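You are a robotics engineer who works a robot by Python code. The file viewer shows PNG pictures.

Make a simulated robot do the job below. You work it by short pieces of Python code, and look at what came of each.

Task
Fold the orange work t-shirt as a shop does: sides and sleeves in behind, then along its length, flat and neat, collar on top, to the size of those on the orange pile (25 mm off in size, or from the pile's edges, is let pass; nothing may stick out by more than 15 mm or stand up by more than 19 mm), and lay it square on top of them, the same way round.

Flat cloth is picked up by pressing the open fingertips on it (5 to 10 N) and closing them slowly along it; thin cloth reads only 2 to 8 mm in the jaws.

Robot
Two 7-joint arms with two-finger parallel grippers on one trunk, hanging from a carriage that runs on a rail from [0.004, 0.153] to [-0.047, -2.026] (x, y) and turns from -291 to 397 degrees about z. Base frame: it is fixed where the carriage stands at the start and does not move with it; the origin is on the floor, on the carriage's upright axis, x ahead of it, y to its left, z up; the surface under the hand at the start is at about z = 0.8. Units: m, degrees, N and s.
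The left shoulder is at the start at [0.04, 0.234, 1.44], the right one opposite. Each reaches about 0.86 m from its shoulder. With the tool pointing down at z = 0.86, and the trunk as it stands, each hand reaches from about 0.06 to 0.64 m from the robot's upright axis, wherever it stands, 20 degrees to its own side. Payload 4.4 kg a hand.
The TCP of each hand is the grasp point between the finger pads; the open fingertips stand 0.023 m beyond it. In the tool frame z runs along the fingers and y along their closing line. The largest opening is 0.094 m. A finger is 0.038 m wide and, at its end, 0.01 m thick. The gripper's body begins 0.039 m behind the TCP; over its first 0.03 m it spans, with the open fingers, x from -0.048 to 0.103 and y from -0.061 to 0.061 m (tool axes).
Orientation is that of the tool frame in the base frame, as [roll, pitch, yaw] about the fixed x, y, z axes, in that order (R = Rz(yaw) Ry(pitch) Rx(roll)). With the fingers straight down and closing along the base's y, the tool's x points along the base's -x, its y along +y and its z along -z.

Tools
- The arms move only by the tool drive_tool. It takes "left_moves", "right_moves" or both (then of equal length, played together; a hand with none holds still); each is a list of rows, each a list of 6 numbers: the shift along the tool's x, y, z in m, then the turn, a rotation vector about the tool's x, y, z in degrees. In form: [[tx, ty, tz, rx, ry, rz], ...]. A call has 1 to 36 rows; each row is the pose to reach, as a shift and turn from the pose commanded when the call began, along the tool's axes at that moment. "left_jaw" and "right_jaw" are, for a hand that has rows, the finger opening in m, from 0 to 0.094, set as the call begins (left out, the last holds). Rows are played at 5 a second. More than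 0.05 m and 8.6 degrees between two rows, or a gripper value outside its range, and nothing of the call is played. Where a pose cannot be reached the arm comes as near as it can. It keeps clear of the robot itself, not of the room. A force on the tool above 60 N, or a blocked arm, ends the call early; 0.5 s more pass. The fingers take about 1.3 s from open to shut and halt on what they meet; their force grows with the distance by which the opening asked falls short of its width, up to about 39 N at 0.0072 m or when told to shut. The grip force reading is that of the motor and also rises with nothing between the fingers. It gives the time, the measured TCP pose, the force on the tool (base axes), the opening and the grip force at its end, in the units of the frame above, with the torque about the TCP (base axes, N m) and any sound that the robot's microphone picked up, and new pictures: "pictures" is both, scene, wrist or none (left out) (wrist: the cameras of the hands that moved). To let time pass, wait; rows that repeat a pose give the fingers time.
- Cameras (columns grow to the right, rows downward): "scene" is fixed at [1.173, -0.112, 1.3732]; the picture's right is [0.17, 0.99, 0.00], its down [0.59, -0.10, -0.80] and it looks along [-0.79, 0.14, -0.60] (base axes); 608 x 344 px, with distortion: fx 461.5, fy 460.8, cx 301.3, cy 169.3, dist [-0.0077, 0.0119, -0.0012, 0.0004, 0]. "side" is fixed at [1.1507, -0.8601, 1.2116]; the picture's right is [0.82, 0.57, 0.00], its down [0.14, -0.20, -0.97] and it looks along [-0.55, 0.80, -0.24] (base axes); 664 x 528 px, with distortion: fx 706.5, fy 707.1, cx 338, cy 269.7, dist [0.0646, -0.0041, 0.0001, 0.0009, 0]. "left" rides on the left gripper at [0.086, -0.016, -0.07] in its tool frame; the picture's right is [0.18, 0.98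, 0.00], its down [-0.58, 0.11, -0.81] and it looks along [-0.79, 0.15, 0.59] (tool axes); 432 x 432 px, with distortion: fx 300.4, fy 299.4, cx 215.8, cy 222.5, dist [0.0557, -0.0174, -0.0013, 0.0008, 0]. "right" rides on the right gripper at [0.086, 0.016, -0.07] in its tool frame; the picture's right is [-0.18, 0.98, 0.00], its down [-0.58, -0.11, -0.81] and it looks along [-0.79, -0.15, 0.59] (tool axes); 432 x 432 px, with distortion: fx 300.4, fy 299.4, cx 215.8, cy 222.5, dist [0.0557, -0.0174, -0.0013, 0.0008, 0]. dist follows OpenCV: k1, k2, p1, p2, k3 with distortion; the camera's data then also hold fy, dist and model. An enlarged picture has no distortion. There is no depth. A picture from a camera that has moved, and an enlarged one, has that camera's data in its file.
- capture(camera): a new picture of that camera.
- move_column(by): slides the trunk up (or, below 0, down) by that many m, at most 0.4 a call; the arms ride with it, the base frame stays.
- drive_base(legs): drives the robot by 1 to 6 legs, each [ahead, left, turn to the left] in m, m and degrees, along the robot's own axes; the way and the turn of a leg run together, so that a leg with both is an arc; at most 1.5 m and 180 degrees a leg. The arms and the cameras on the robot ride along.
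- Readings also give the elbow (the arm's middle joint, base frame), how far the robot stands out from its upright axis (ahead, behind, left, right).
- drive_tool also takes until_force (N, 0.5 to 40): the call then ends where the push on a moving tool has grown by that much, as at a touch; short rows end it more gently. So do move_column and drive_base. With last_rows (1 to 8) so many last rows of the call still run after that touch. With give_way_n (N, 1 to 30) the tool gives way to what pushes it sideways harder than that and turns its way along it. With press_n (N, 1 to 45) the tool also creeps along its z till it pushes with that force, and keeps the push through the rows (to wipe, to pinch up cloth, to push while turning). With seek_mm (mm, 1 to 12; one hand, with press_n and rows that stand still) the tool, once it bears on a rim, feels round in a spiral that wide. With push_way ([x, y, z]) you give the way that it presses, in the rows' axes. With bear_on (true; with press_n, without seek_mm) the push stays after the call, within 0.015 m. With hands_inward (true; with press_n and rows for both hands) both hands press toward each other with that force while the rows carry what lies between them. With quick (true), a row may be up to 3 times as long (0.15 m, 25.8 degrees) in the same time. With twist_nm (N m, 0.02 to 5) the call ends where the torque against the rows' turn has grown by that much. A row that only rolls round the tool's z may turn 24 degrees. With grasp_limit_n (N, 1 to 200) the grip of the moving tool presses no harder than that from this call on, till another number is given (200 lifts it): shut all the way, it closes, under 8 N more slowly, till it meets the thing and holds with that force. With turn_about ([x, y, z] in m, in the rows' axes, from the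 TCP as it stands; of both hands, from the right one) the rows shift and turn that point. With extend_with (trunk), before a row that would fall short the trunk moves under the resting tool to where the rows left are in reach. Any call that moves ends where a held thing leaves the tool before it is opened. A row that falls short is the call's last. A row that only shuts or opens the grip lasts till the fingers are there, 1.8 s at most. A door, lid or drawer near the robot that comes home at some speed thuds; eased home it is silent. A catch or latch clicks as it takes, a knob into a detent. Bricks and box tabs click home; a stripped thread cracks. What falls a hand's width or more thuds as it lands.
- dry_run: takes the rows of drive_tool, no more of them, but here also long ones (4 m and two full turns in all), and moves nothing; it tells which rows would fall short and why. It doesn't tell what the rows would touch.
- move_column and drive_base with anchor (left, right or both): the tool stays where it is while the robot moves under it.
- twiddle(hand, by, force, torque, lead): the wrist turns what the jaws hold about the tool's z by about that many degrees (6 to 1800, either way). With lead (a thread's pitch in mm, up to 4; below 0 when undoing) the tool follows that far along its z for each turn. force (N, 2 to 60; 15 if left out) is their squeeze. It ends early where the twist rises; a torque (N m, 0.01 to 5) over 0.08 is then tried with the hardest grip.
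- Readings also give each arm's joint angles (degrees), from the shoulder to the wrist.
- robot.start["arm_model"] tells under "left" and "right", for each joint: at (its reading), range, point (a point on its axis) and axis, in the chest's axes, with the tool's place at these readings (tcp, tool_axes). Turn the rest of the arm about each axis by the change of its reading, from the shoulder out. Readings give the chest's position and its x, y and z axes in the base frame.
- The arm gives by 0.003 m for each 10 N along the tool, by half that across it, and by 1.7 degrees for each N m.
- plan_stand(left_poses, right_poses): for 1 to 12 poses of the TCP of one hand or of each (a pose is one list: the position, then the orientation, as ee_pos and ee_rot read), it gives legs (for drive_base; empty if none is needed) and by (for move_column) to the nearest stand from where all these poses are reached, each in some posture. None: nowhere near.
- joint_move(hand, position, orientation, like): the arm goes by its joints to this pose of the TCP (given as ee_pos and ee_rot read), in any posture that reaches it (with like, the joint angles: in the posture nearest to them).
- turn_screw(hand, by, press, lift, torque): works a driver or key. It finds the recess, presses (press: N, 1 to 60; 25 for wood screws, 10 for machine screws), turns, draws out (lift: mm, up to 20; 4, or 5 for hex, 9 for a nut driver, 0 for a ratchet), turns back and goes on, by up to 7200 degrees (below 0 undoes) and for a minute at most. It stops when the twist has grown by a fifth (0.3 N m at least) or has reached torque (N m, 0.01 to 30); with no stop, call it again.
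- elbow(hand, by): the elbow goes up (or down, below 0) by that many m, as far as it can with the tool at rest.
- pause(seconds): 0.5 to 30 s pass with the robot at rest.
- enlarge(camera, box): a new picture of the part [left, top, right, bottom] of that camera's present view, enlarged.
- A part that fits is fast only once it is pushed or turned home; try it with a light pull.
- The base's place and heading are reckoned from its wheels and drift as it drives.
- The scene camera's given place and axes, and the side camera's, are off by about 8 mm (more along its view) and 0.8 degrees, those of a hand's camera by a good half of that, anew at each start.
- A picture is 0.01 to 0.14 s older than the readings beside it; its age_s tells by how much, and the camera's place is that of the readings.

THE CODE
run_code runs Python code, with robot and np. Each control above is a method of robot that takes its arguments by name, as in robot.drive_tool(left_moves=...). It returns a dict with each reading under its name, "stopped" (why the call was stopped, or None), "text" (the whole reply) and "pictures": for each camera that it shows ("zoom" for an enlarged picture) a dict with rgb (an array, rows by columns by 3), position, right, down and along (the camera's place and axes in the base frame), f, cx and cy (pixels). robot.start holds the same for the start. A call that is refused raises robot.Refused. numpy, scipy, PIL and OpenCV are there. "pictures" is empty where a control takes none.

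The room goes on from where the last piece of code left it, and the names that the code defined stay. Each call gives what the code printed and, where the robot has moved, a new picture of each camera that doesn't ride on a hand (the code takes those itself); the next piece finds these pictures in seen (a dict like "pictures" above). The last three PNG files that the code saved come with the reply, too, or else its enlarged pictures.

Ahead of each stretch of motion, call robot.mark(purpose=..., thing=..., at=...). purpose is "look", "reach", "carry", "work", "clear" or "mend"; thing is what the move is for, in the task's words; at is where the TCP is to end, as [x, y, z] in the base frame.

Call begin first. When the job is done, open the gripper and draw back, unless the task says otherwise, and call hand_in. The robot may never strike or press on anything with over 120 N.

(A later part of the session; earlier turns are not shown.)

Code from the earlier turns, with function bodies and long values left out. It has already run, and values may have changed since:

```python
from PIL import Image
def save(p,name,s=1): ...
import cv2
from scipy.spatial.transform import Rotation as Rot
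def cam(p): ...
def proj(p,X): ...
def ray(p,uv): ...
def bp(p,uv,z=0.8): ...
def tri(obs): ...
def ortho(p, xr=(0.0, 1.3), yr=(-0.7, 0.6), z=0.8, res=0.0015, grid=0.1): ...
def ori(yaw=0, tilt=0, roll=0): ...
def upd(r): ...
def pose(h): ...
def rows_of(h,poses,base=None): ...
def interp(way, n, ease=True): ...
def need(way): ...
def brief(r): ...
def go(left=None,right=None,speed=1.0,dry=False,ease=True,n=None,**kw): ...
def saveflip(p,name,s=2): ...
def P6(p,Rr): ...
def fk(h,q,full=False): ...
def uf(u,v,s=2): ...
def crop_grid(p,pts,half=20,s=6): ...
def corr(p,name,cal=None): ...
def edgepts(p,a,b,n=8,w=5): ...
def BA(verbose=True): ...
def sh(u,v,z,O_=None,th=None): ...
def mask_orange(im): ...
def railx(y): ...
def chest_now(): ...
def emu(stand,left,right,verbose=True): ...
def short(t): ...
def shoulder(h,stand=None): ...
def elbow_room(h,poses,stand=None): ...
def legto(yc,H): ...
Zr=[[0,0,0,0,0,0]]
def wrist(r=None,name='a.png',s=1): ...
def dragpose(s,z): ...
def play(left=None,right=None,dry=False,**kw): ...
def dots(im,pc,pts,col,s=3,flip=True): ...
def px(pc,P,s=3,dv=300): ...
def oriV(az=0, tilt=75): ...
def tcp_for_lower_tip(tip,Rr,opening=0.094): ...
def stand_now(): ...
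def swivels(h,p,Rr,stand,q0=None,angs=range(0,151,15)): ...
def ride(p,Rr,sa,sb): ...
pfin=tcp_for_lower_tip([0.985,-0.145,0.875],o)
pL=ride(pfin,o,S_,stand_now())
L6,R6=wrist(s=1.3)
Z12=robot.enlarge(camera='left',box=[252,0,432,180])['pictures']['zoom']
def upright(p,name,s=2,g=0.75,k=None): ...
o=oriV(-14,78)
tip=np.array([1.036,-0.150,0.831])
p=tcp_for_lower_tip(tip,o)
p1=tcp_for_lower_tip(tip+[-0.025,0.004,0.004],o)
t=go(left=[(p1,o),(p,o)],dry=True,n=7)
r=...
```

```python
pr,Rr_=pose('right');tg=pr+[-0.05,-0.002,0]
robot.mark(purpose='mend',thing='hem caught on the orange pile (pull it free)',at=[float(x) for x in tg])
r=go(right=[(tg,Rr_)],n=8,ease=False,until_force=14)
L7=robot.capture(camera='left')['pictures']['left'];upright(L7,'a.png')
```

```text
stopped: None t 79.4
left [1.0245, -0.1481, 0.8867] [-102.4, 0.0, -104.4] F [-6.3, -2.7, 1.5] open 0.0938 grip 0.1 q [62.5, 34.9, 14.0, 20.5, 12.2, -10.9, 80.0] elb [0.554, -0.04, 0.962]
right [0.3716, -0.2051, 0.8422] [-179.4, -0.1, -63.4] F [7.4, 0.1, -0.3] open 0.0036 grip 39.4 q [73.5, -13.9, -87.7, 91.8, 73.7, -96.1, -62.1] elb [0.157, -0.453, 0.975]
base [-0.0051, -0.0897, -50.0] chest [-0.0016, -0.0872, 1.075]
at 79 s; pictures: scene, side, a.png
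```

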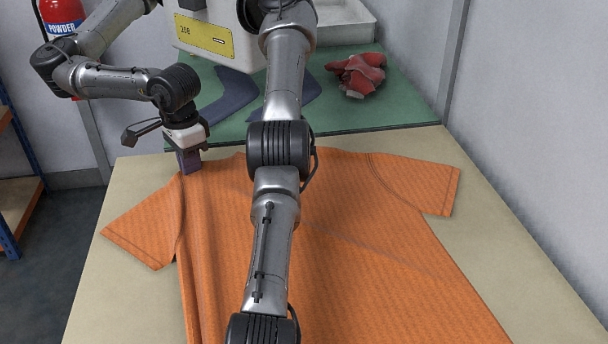

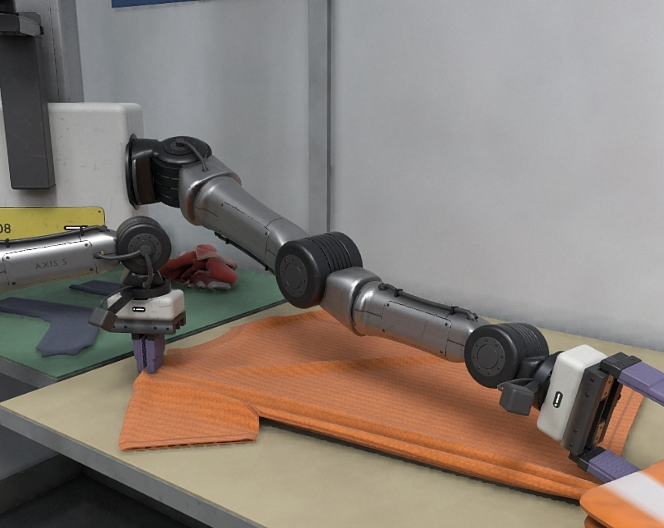

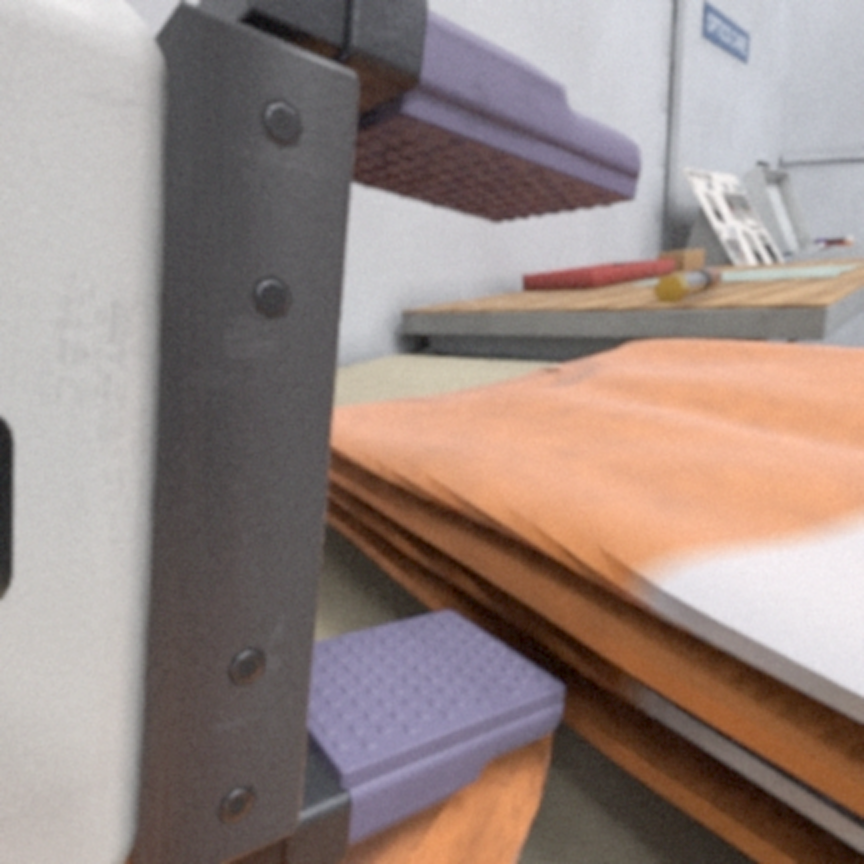

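```python
Z13=robot.enlarge(camera='left',box=[300,60,432,192])['pictures']['zoom'];upright(Z13,'a.png',g=0.6)
ZD4=robot.enlarge(camera='side',box=[534,425,664,528])['pictures']['zoom'];save(ZD4,'b.png',1.5)
```

```text
at 79 s; pictures: a.png, b.png
```

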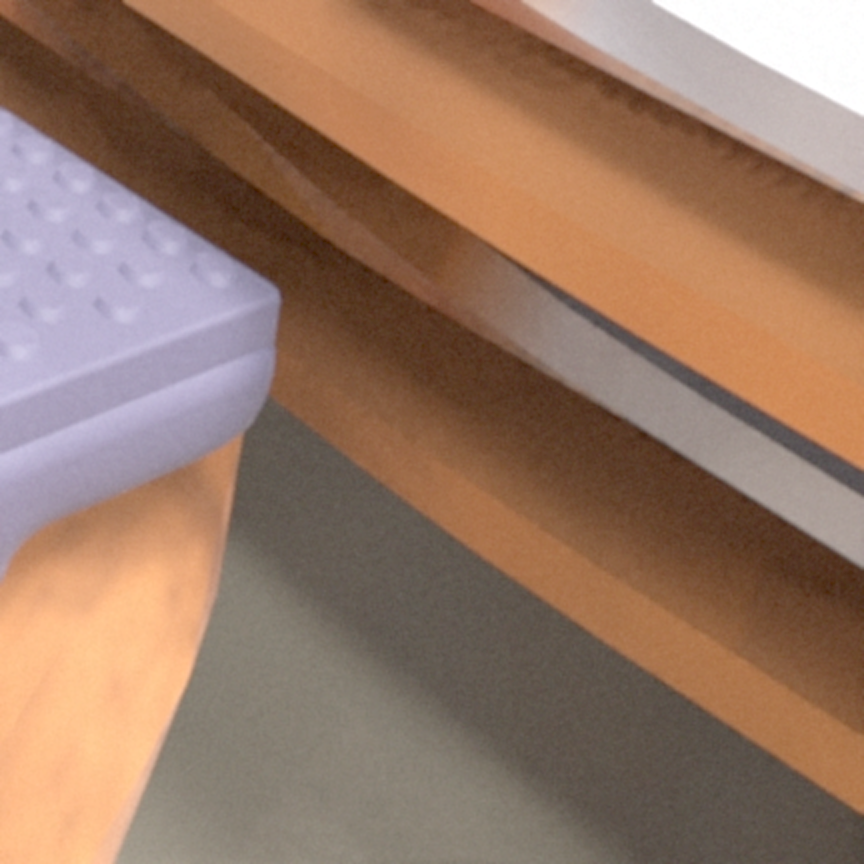

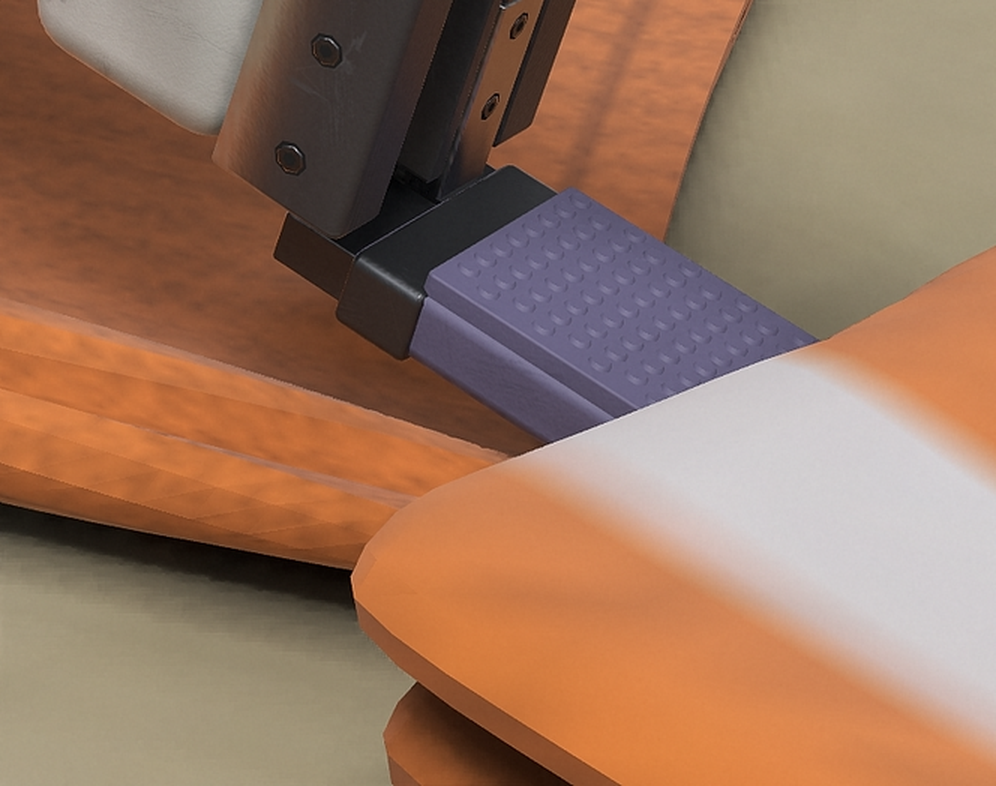

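```python
pr,Rr_=pose('right');tg=pr+[-0.04,-0.002,0]
r=go(right=[(tg,Rr_)],n=8,ease=False,until_force=10)
L7=robot.capture(camera='left')['pictures']['left'];upright(L7,'a.png')
```

```text
stopped: None t 81.4
left [1.0241, -0.1478, 0.8865] [-102.1, 0.1, -104.2] F [-2.5, -2.1, 1.2] open 0.0936 grip 0.0 q [62.7, 35.0, 14.0, 20.1, 12.0, -10.3, 80.0] elb [0.554, -0.04, 0.963]
right [0.329, -0.2074, 0.8419] [-179.8, 0.1, -63.3] F [0.6, -0.4, 0.8] open 0.0036 grip 39.2 q [72.6, -9.8, -88.1, 101.4, 74.0, -97.7, -56.6] elb [0.141, -0.4729, 0.967]
base [-0.0051, -0.0897, -50.0] chest [-0.0023, -0.0873, 1.075]
at 82 s; pictures: scene, side, a.png
```

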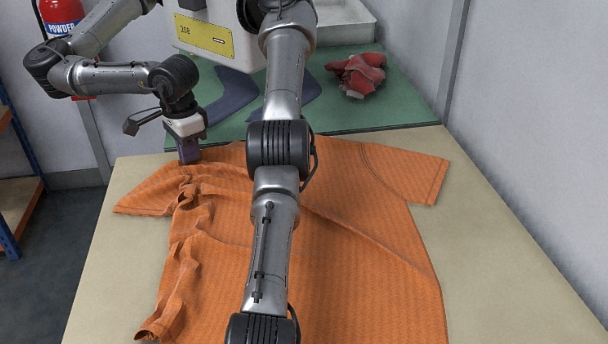

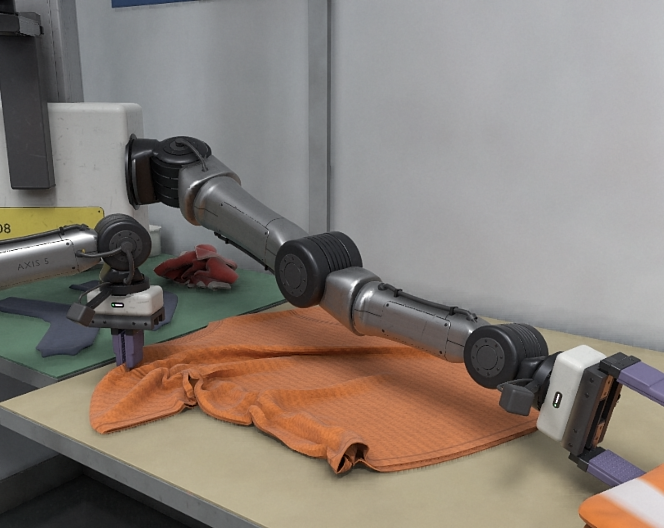

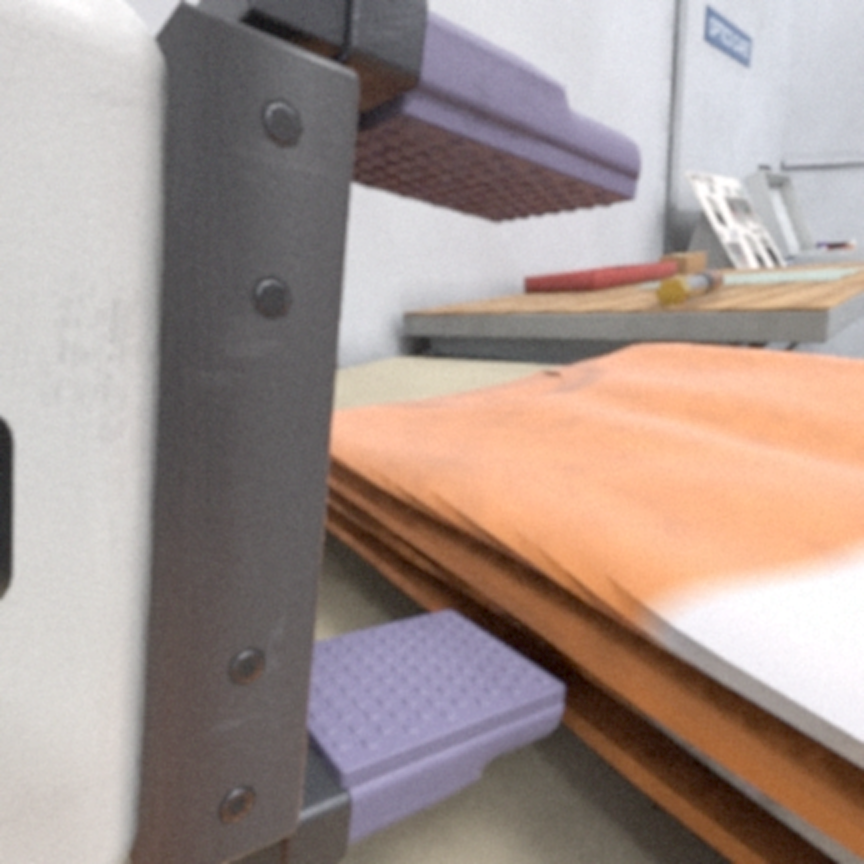

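```python
Image.fromarray(np.hstack([ortho(corr(seen[k],k),xr=(0.15,1.1),yr=(-0.45,0.4),z=0.805,res=0.0013) for k in('scene','side')])).save('a.png')
z=robot.enlarge(camera='side',box=[70,300,430,510])['pictures']['zoom'];save(z,'b.png',1.7)
z=robot.enlarge(camera='scene',box=[90,140,290,344])['pictures']['zoom'];save(z,'c.png',2)
```

```text
at 84 s; pictures: a.png, b.png, c.png
```

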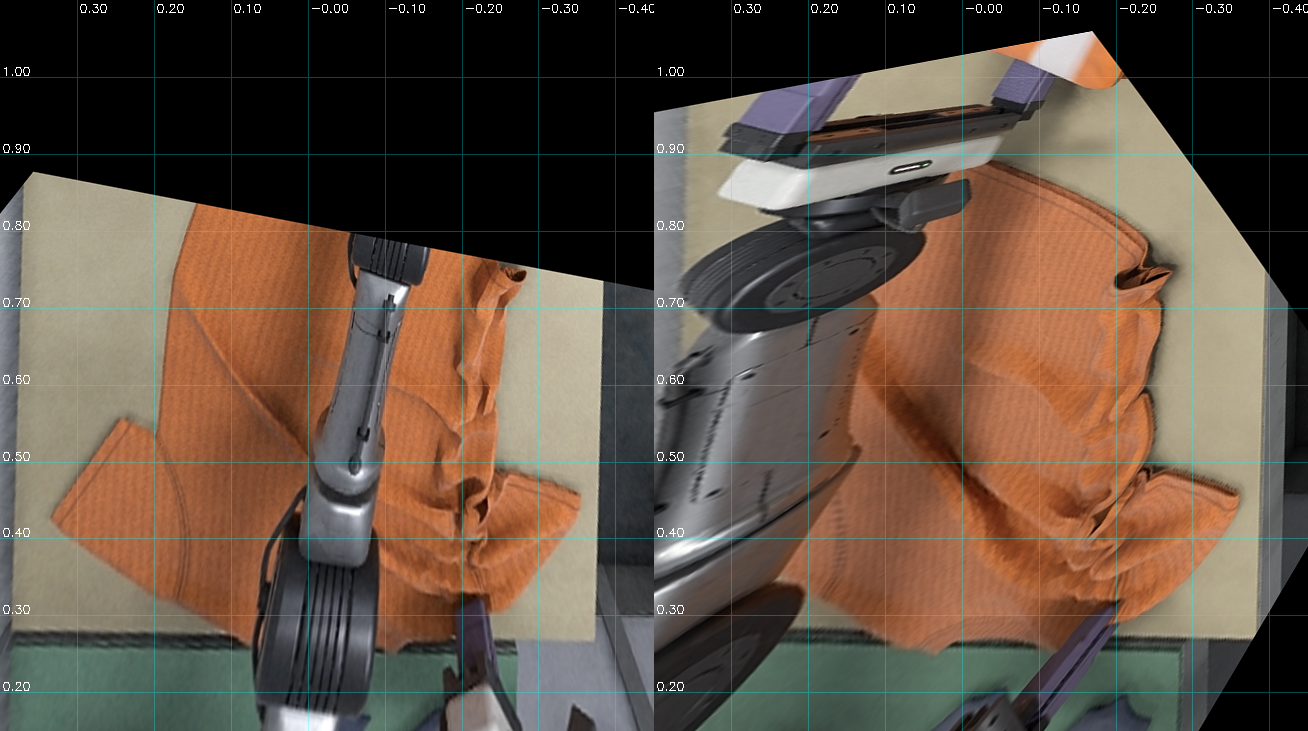

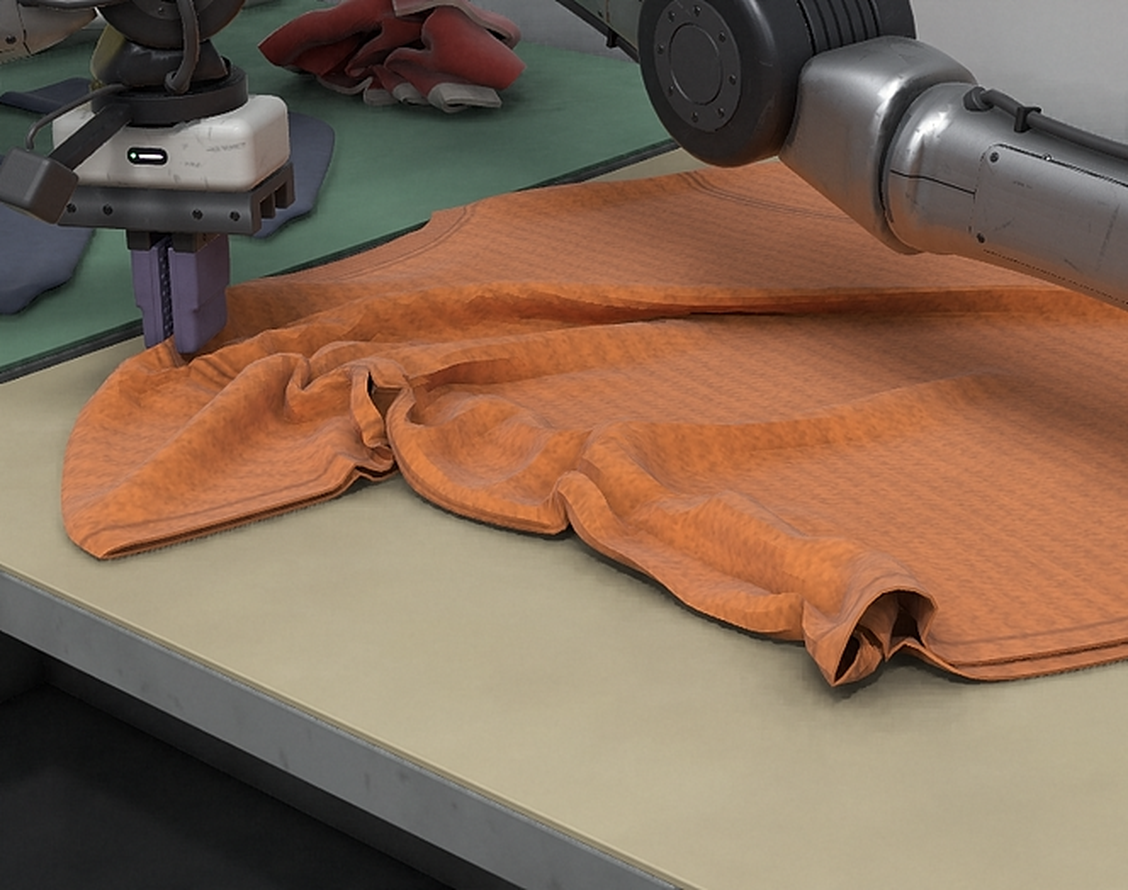

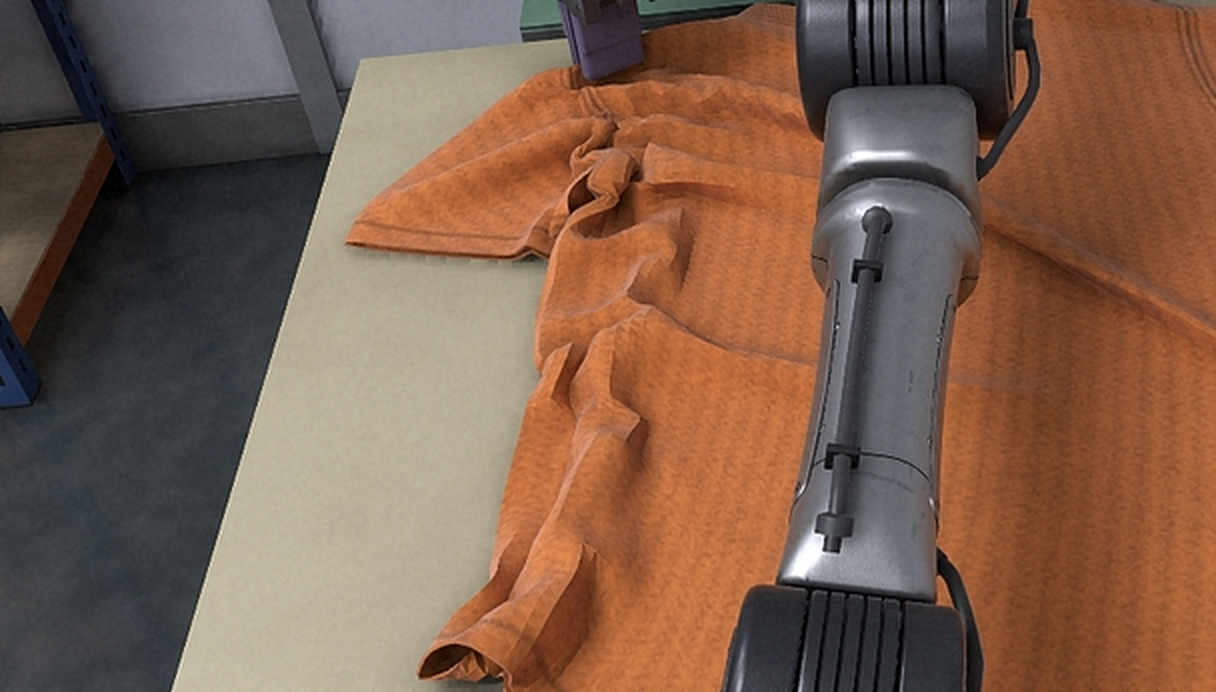

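```python
pl,Rl=pose('left')
way=[(pl+[-0.03,0.005,0.012],Rl),(np.array([0.88,-0.19,0.94]),Rot.from_euler('z',-25,degrees=True)*oriV(0,42)),(np.array([0.745,-0.25,0.93]),ori(0))]
print(elbow_room('left',interp([pose('left')]+way,20)))
t=go(left=way,dry=True)
if 'every' in t['text']:
    robot.mark(purpose='mend',thing='orange work t-shirt (rumpled hem corner)',at=[0.745,-0.25,0.93])
    r=go(left=way,left_jaw=0.04)
    if not r['stopped']:
        r=upd(robot.move_column(by=0.065,anchor='both'));brief(r)
    L8=robot.capture(camera='left')['pictures']['left'];saveflip(L8,'a.png')
    Image.fromarray(ortho(corr(L8,'left'),xr=(0.65,1.05),yr=(-0.42,0.0),z=0.81,res=0.0005,grid=0.05)).save('b.png')
```

```text
reach max 0.681, elbow y max 0.108, z min 0.876
19 every row is in reach
stopped: None t 88.0
left [0.745, -0.2514, 0.9296] [179.8, 0.1, -179.7] F [0.2, -0.1, 0.1] open 0.0402 grip 0.2 q [63.1, 43.4, -32.8, 69.1, 55.2, -115.3, 57.8] elb [0.561, -0.011, 0.97]
right [0.3295, -0.2074, 0.8419] [-179.8, 0.1, -63.4] F [-0.1, -1.8, 0.4] open 0.0036 grip 39.1 q [72.7, -9.9, -88.1, 101.4, 74.1, -97.8, -56.6] elb [0.142, -0.473, 0.967]
base [-0.0051, -0.0897, -50.0] chest [-0.002, -0.0873, 1.0744]
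stopped: None t 89.6
left [0.7452, -0.251, 0.9293] [179.9, 0.0, -179.6] F [0.7, -1.3, 0.9] open 0.0402 grip 0.0 q [57.0, 43.3, -33.0, 68.5, 54.3, -108.7, 57.3] elb [0.553, -0.002, 1.005]
right [0.3294, -0.2072, 0.8419] [-179.8, 0.1, -63.4] F [0.4, -1.3, 1.5] open 0.0036 grip 39.0 q [68.2, -9.2, -94.1, 98.4, 68.6, -92.5, -58.6] elb [0.132, -0.469, 1.0]
base [-0.0051, -0.0897, -50.0] chest [-0.0021, -0.0872, 1.1376]
at 90 s; pictures: scene, side, a.png, b.png
```

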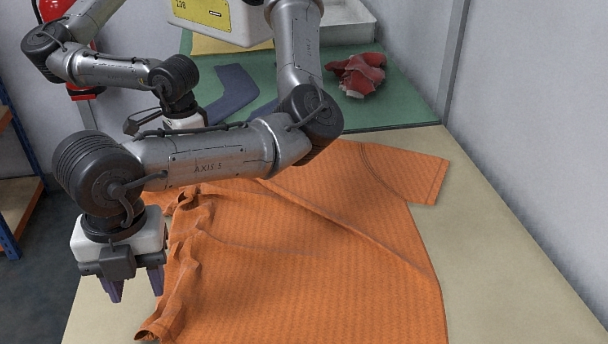

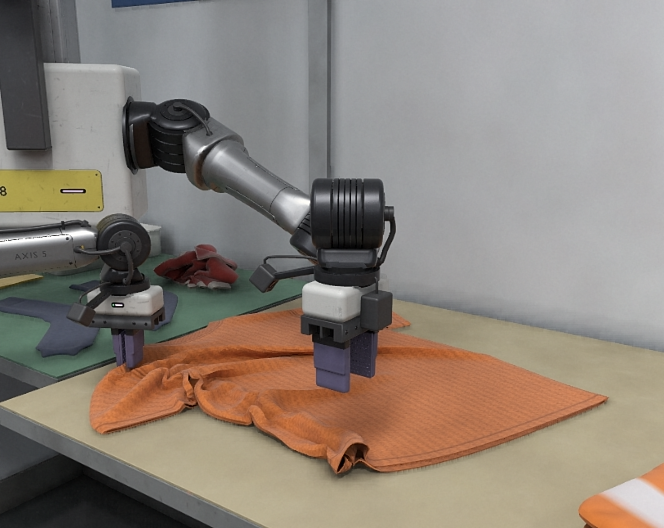

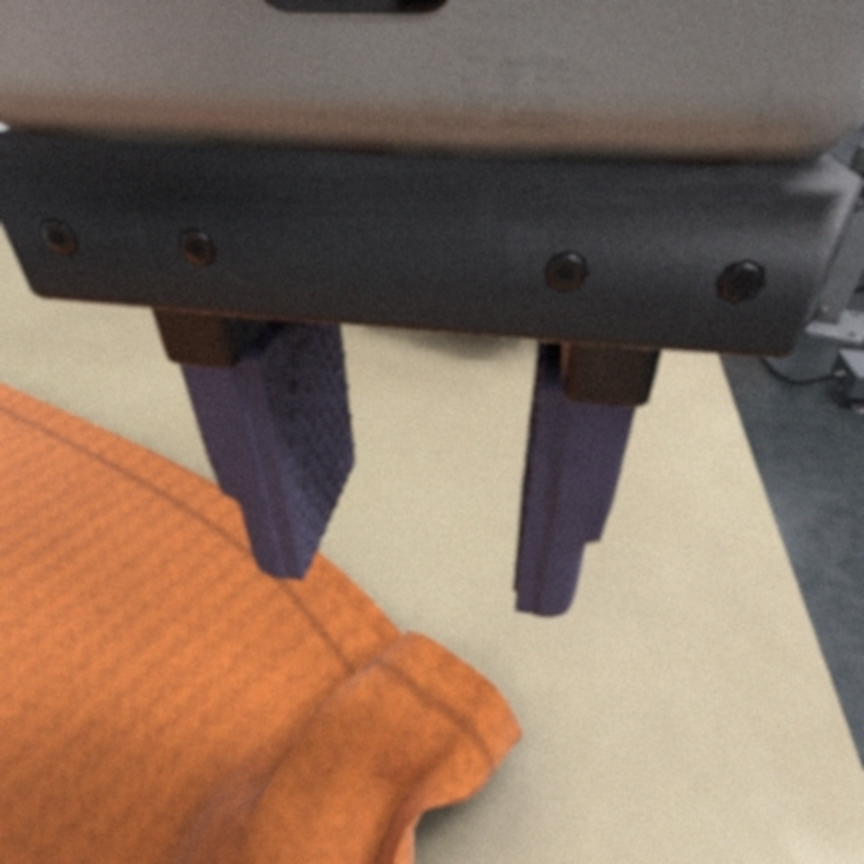

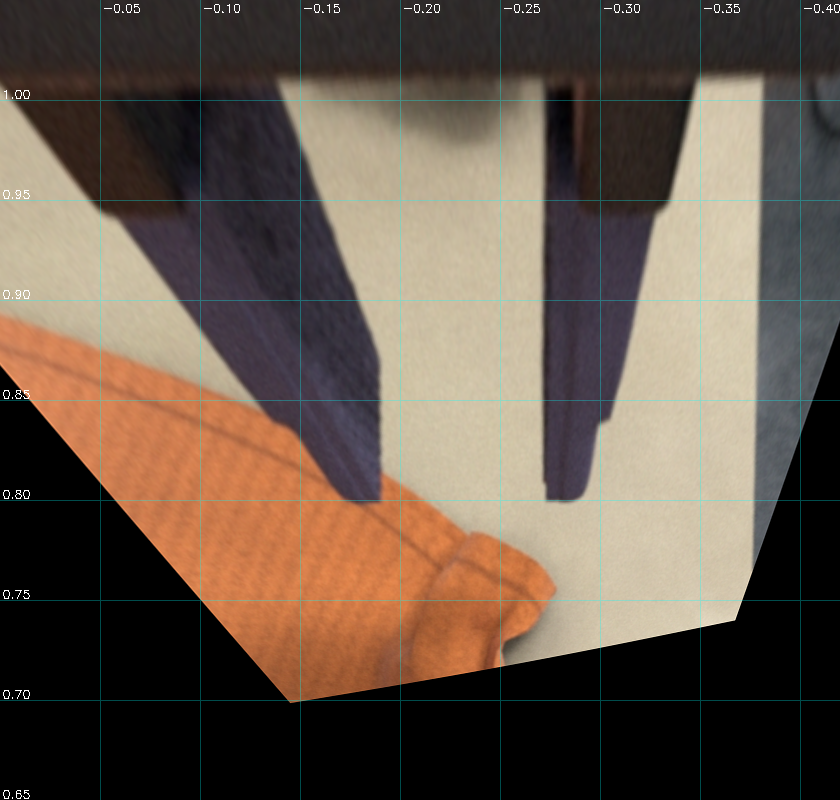

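```python
ZD5=robot.enlarge(camera='side',box=[285,400,400,492])['pictures']['zoom'];save(ZD5,'a.png',1.5)
print(tri([(corr(L8,'left'),uf(521,735)),(corr(seen['side'],'side'),np.array([336.5,475.5]))]))
print(tri([(corr(L8,'left'),uf(521,735)),(corr(seen['scene'],'scene'),np.array([134,336.5]))]))
```

```text
(array([ 0.75452191, -0.27927201,  0.80807006]), [array([-2. , -3.1]), array([ 1.7, -0.7])])
(array([ 0.75204223, -0.27867842,  0.81681895]), [array([-1.9,  0.2]), array([ 0.9, -0.2])])
at 90 s; pictures: a.png
```

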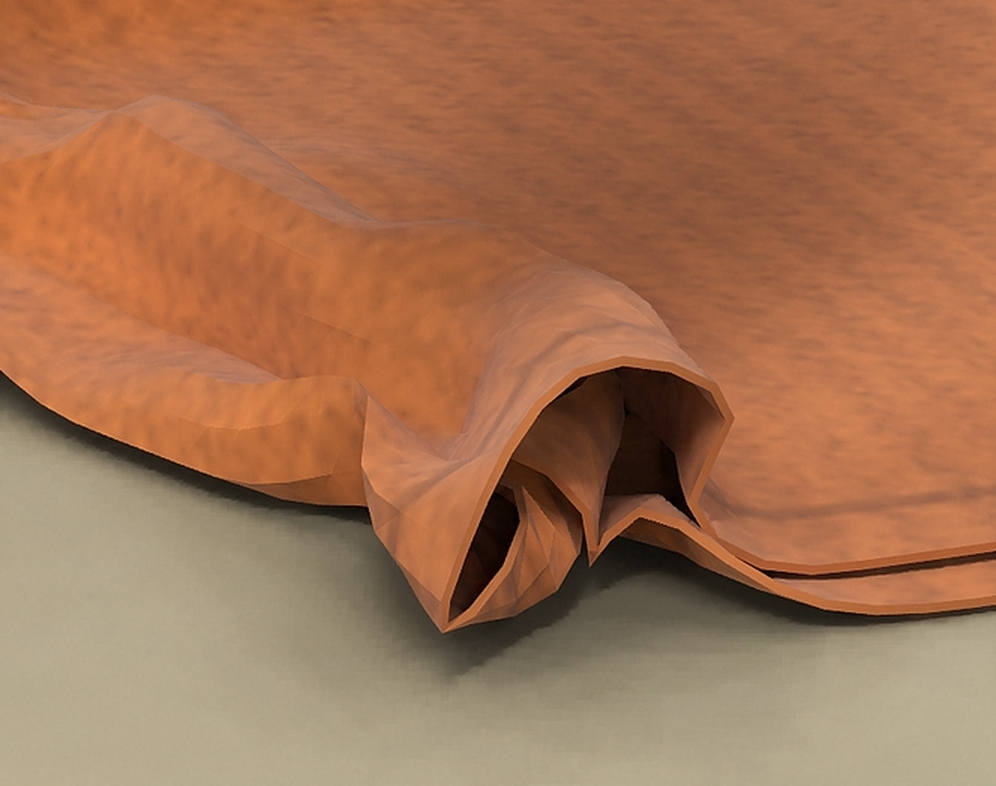

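```python
robot.mark(purpose='mend',thing='orange work t-shirt (pinch the hem corner)',at=[0.748,-0.260,0.826])
r=go(left=[([0.748,-0.260,0.86],ori(-35)),([0.748,-0.260,0.8255],ori(-35))],left_jaw=0.03,n=8)
if r['left_ft_force'][2]<4.5:
    r=upd(robot.drive_tool(left_moves=Zr*3,press_n=7));brief(r)
La=robot.capture(camera='left')['pictures']['left']
r=upd(robot.drive_tool(left_moves=Zr*3,press_n=7,left_jaw=0,pictures='wrist'));brief(r)
Image.fromarray(np.hstack([La['rgb'][::-1,::-1],r['pictures']['left']['rgb'][::-1,::-1]])).save('a.png')
```

```text
stopped: None t 91.7
left [0.7486, -0.2606, 0.828] [179.9, 0.1, 144.7] F [0.0, -0.6, 4.5] open 0.0302 grip 0.0 q [52.6, 41.1, -39.2, 60.5, 54.5, -95.2, 19.7] elb [0.54, -0.008, 0.978]
right [0.3301, -0.2072, 0.8425] [-179.7, 0.1, -63.3] F [0.8, -0.2, 1.3] open 0.0036 grip 38.8 q [68.2, -9.2, -94.0, 98.4, 68.6, -92.5, -58.6] elb [0.132, -0.469, 1.0]
base [-0.0051, -0.0897, -50.0] chest [-0.0016, -0.0873, 1.1378]
stopped: None t 93.9
left [0.7493, -0.2607, 0.8278] [179.9, 0.2, 144.5] F [-0.2, -0.3, 5.9] open 0.0032 grip 38.6 q [52.7, 41.0, -39.1, 60.4, 54.3, -95.1, 19.5] elb [0.54, -0.008, 0.978]
right [0.3302, -0.2071, 0.8425] [-179.7, 0.1, -63.3] F [0.6, 0.0, 1.1] open 0.0036 grip 39.3 q [68.2, -9.2, -94.0, 98.4, 68.6, -92.5, -58.6] elb [0.132, -0.469, 1.0]
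base [-0.0051, -0.0897, -50.0] chest [-0.0015, -0.0873, 1.1377]
at 94 s; pictures: scene, side, a.png
```

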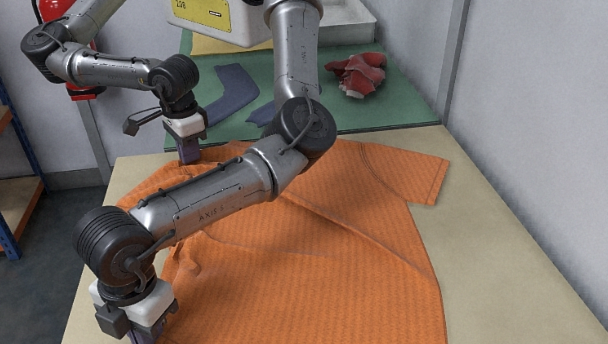

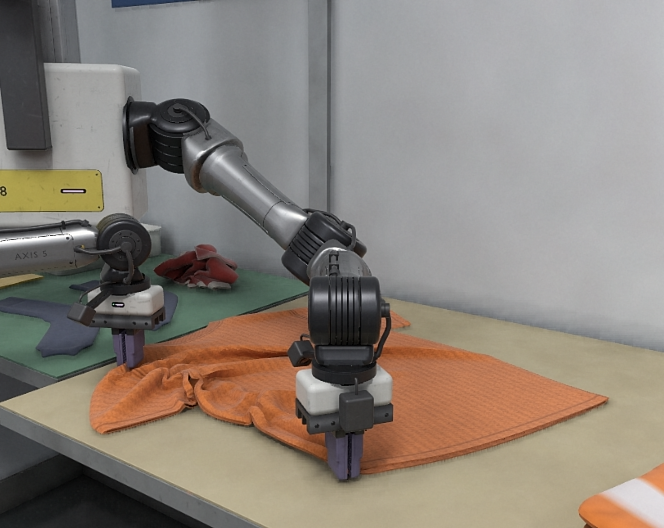

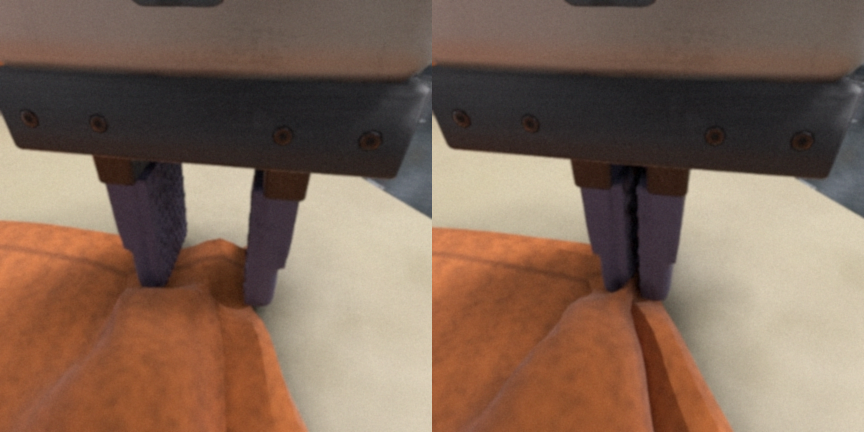

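```python
pl,Rl=pose('left');pr,Rr_=pose('right')
wl=[(pl+[0.005,-0.005,0.03],ori(-33,3)),(np.array([0.82,-0.285,0.865]),ori(-18,17)),(np.array([0.876,-0.283,0.852]),ori(-8,27))]
wr=[(np.array([0.31,-0.21,0.856]),ori(115)),(np.array([0.286,-0.215,0.845]),ori(112))]
t=go(left=wl,right=wr,n=14,dry=True)
if 'every' in t['text']:
    robot.mark(purpose='mend',thing='orange work t-shirt (draw the rumpled side straight)',at=[0.876,-0.283,0.852])
    r=go(left=wl,right=wr,n=14,pictures='wrist');wrist(r,s=1.3)
```

```text
14 every row is in reach
stopped: None t 98.0
left [0.8755, -0.2815, 0.8493] [-179.8, 26.7, 172.5] F [-2.6, -1.3, -0.3] open 0.003 grip 39.2 q [64.0, 32.8, -39.1, 33.3, 33.5, -67.4, 36.0] elb [0.541, -0.078, 1.017]
right [0.286, -0.2153, 0.8448] [-179.9, -0.1, -68.2] F [2.2, 0.0, 0.3] open 0.0036 grip 39.3 q [67.3, -4.4, -94.4, 108.2, 67.5, -94.6, -49.1] elb [0.111, -0.491, 0.992]
base [-0.0051, -0.0897, -50.0] chest [-0.002, -0.0872, 1.1377]
at 98 s; pictures: scene, side, a.png
```

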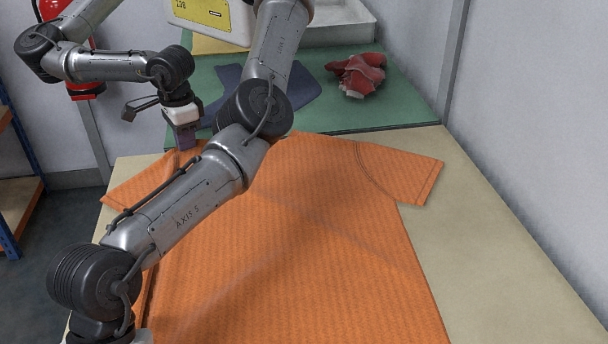

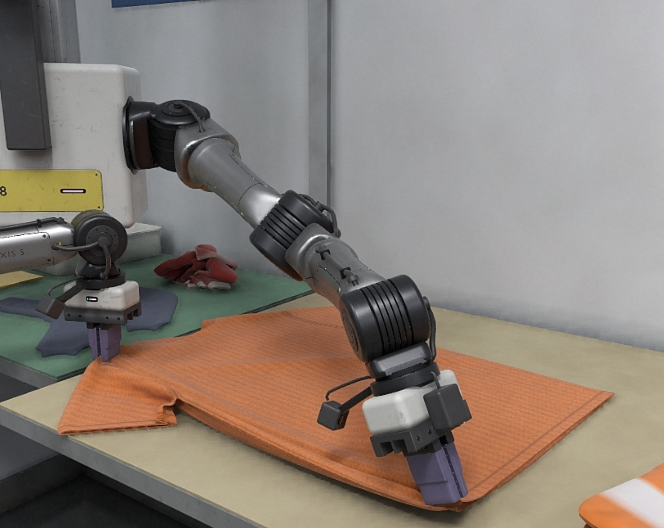

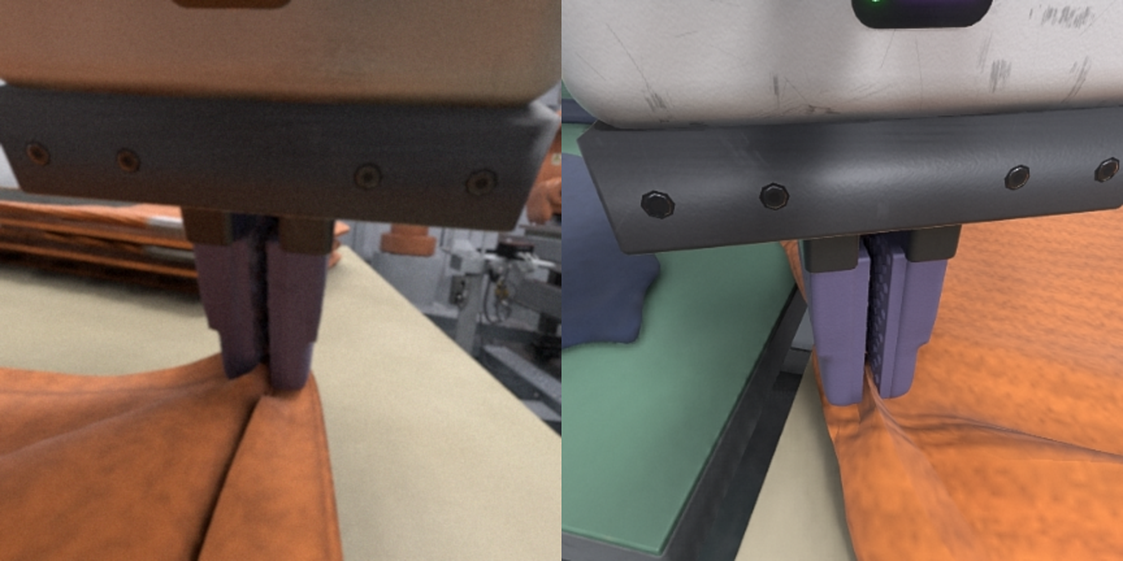

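```python
def both(name='a.png',xr=(0.15,1.05),yr=(-0.45,0.4),z=0.804,res=0.0013):
    Image.fromarray(np.hstack([ortho(corr(seen[k],k),xr=xr,yr=yr,z=z,res=res) for k in('scene','side')])).save(name)
both()
z=robot.enlarge(camera='side',box=[30,310,270,470])['pictures']['zoom'];save(z,'b.png',1.5)
z=robot.enlarge(camera='side',box=[300,410,520,528])['pictures']['zoom'];save(z,'c.png',1.5)
```

```text
at 98 s; pictures: a.png, b.png, c.png
```

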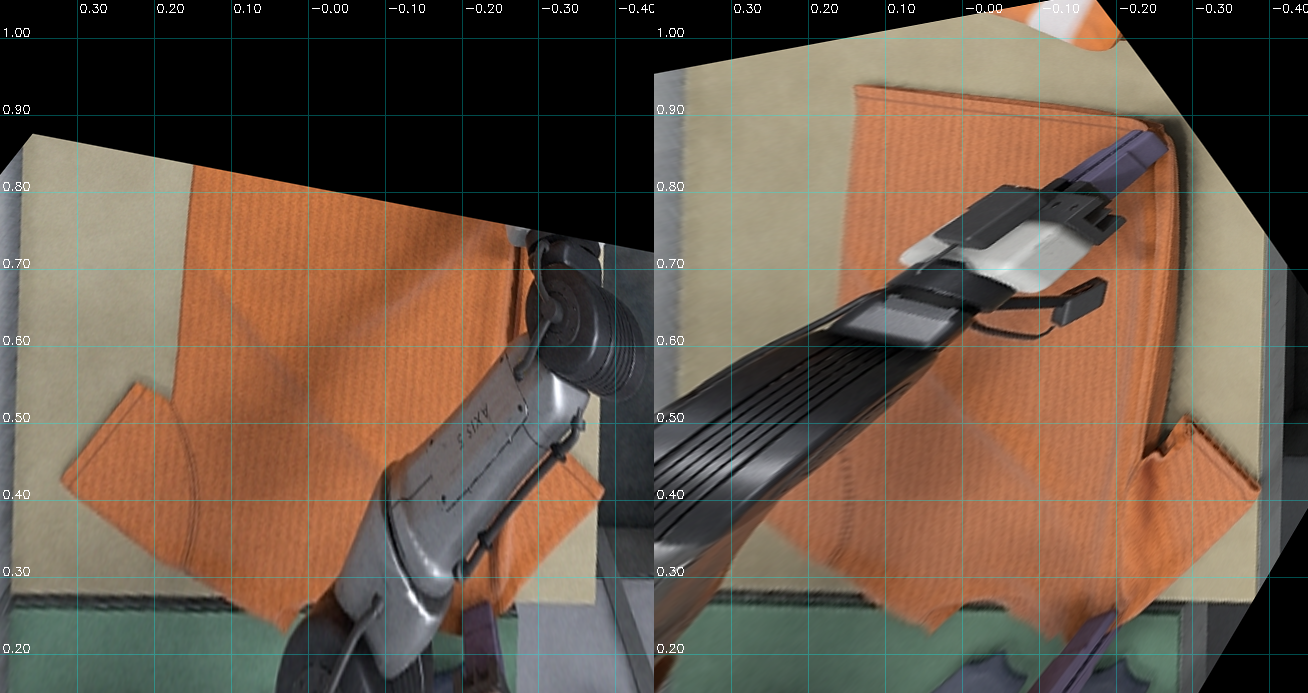

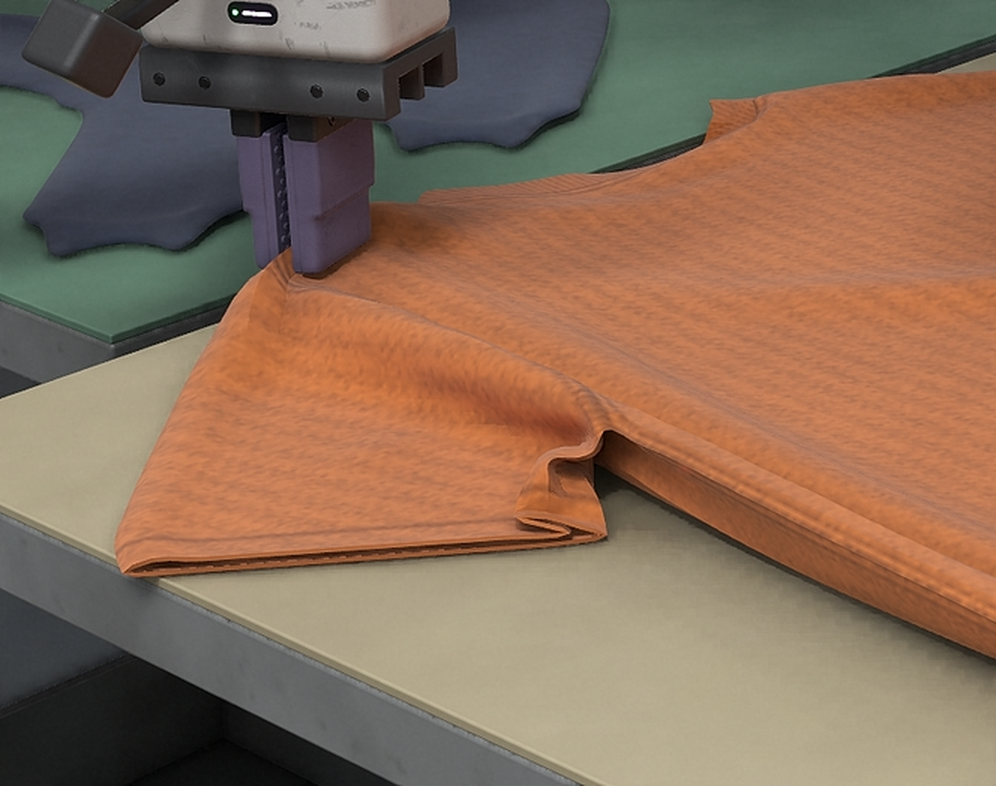

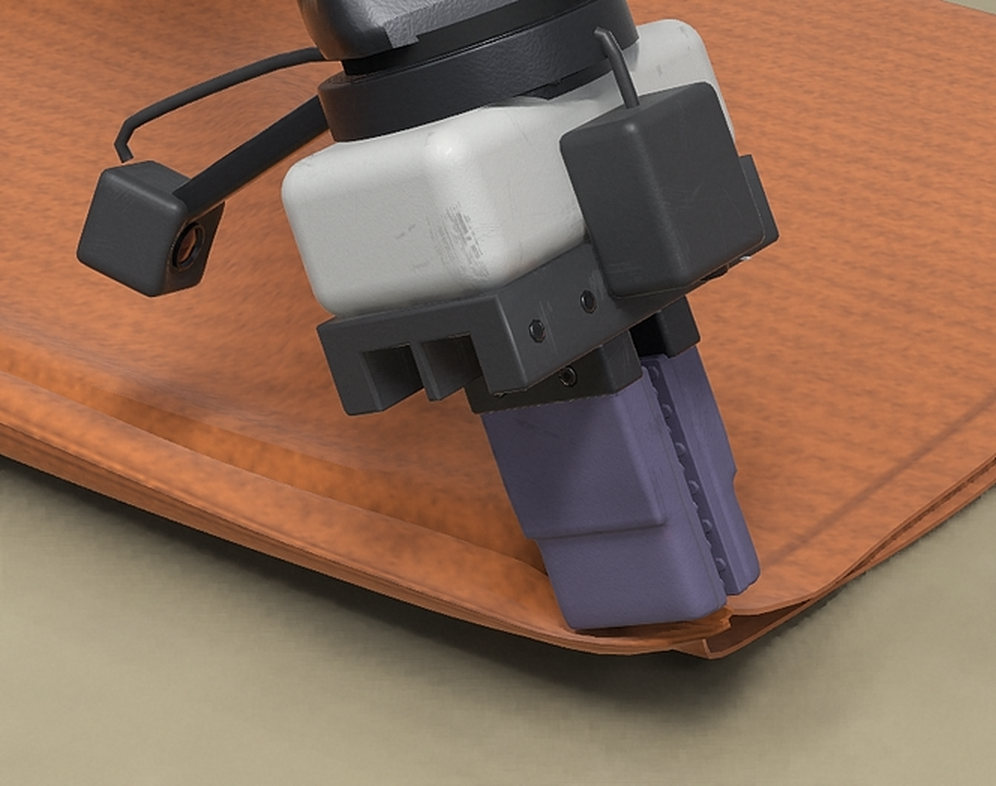

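```python
for S_ in [(-0.30,-52,1.138),(-0.28,-52,1.138),(-0.30,-50,1.138),(-0.27,-54,1.138)]:
    print(S_,emu(S_,[([0.8,-0.25,0.88],ori(0,10)),([0.868,-0.29,0.83],ori(0)),([0.865,-0.315,0.825],ori(0))],[([0.35,-0.4,0.9],ori(50)),([0.411,-0.357,0.87],ori(0)),([0.411,-0.357,0.825],ori(0))],False)[:140], elbow_room('left',[([0.865,-0.315,0.825],ori(0))],S_))
swivels('right',[0.411,-0.357,0.825],ori(0),(-0.28,-52,1.138),angs=range(45,106,15))
```

```text
(-0.3, -52, 1.138) right hand would fall short: row 2, 3 (row 2: joint 2 at its end (1 is at the shoulder); short by 0.03 m and 18.0 degrees; no clear posture  reach max 0.691, elbow y max -0.193, z min 0.995
(-0.28, -52, 1.138) right hand would fall short: row 2, 3 (row 2: joint 2 at its end (1 is at the shoulder); short by 0.014 m and 8.0 degrees; no clear posture  reach max 0.695, elbow y max -0.195, z min 1.005
(-0.3, -50, 1.138) right hand would fall short: row 2, 3 (row 2: joint 2 at its end (1 is at the shoulder); short by 0.016 m and 8.0 degrees; no clear posture  reach max 0.696, elbow y max -0.206, z min 1.011
(-0.27, -54, 1.138) right hand would fall short: row 2, 3 (row 2: joint 2 at its end (1 is at the shoulder); short by 0.019 m and 10.0 degrees; no clear posture reach max 0.691, elbow y max -0.184, z min 0.996
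  right 45 lim [  49.  -26.  -78.   72.   45. -103.   37.] elbow [ 0.14  -0.531  0.933]
  right 60 lim [ 58. -25. -87.  72.  58. -96.  43.] elbow [ 0.154 -0.558  0.969]
  right 75 lim [ 67. -26. -96.  72.  69. -88.  47.] elbow [ 0.167 -0.574  1.011]
  right 90 lim [  76.  -27. -104.   72.   81.  -79.   49.] elbow [ 0.18  -0.578  1.055]
  right 105 lim [  85.  -30. -113.   72.   92.  -69.   50.] elbow [ 0.19 -0.57  1.1 ]
at 98 s; pictures: scene, side
```

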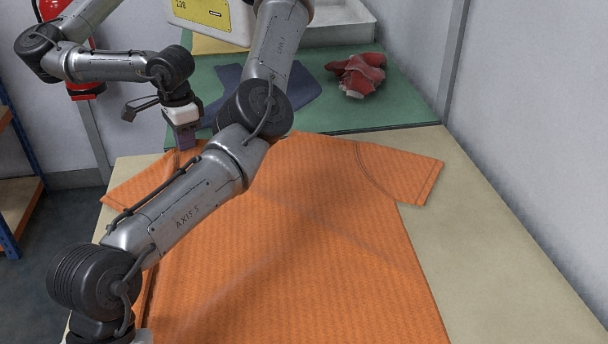

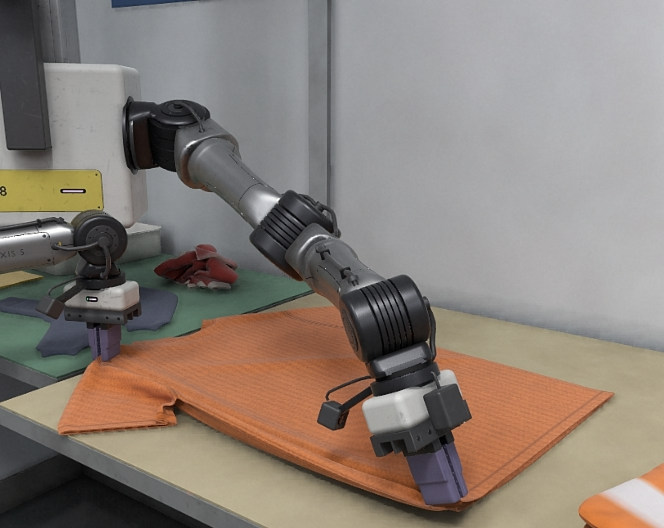

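```python
pr,Rr_=pose('right')
low=(pr+[0,0,-0.012],Rr_)
way=[low,(pr+[0,0,0.035],ori(108)),(np.array([0.411,-0.357,0.875]),ori(0))]
wr=[low,low,low]+interp(way,int(np.ceil(need(way)*1.33)))
if play(right=wr,dry=True):
    robot.mark(purpose='reach',thing='orange work t-shirt (right sleeve tip)',at=[0.411,-0.357,0.826])
    r=play(right=wr,right_jaw=0.032,pictures='wrist');R9=r['pictures']['right'];saveflip(R9,'a.png')
    Image.fromarray(ortho(corr(R9,'right'),xr=(0.33,0.58),yr=(-0.46,-0.21),z=0.804,res=0.0004,grid=0.05)).save('b.png')
```

```text
every row is in reach
stopped: None t 102.6
left [0.8755, -0.2817, 0.8494] [-179.8, 26.8, 172.5] F [-0.8, -1.9, 0.5] open 0.003 grip 39.3 q [64.0, 32.8, -39.1, 33.3, 33.5, -67.3, 36.1] elb [0.541, -0.078, 1.017]
right [0.4103, -0.3564, 0.8746] [179.9, -0.1, -179.8] F [0.2, 1.8, -0.5] open 0.0316 grip 0.1 q [64.8, -5.6, -74.4, 78.8, 61.4, -101.3, 28.0] elb [0.114, -0.485, 0.988]
base [-0.0051, -0.0897, -50.0] chest [-0.0021, -0.0873, 1.1377]
at 103 s; pictures: scene, side, a.png, b.png
```

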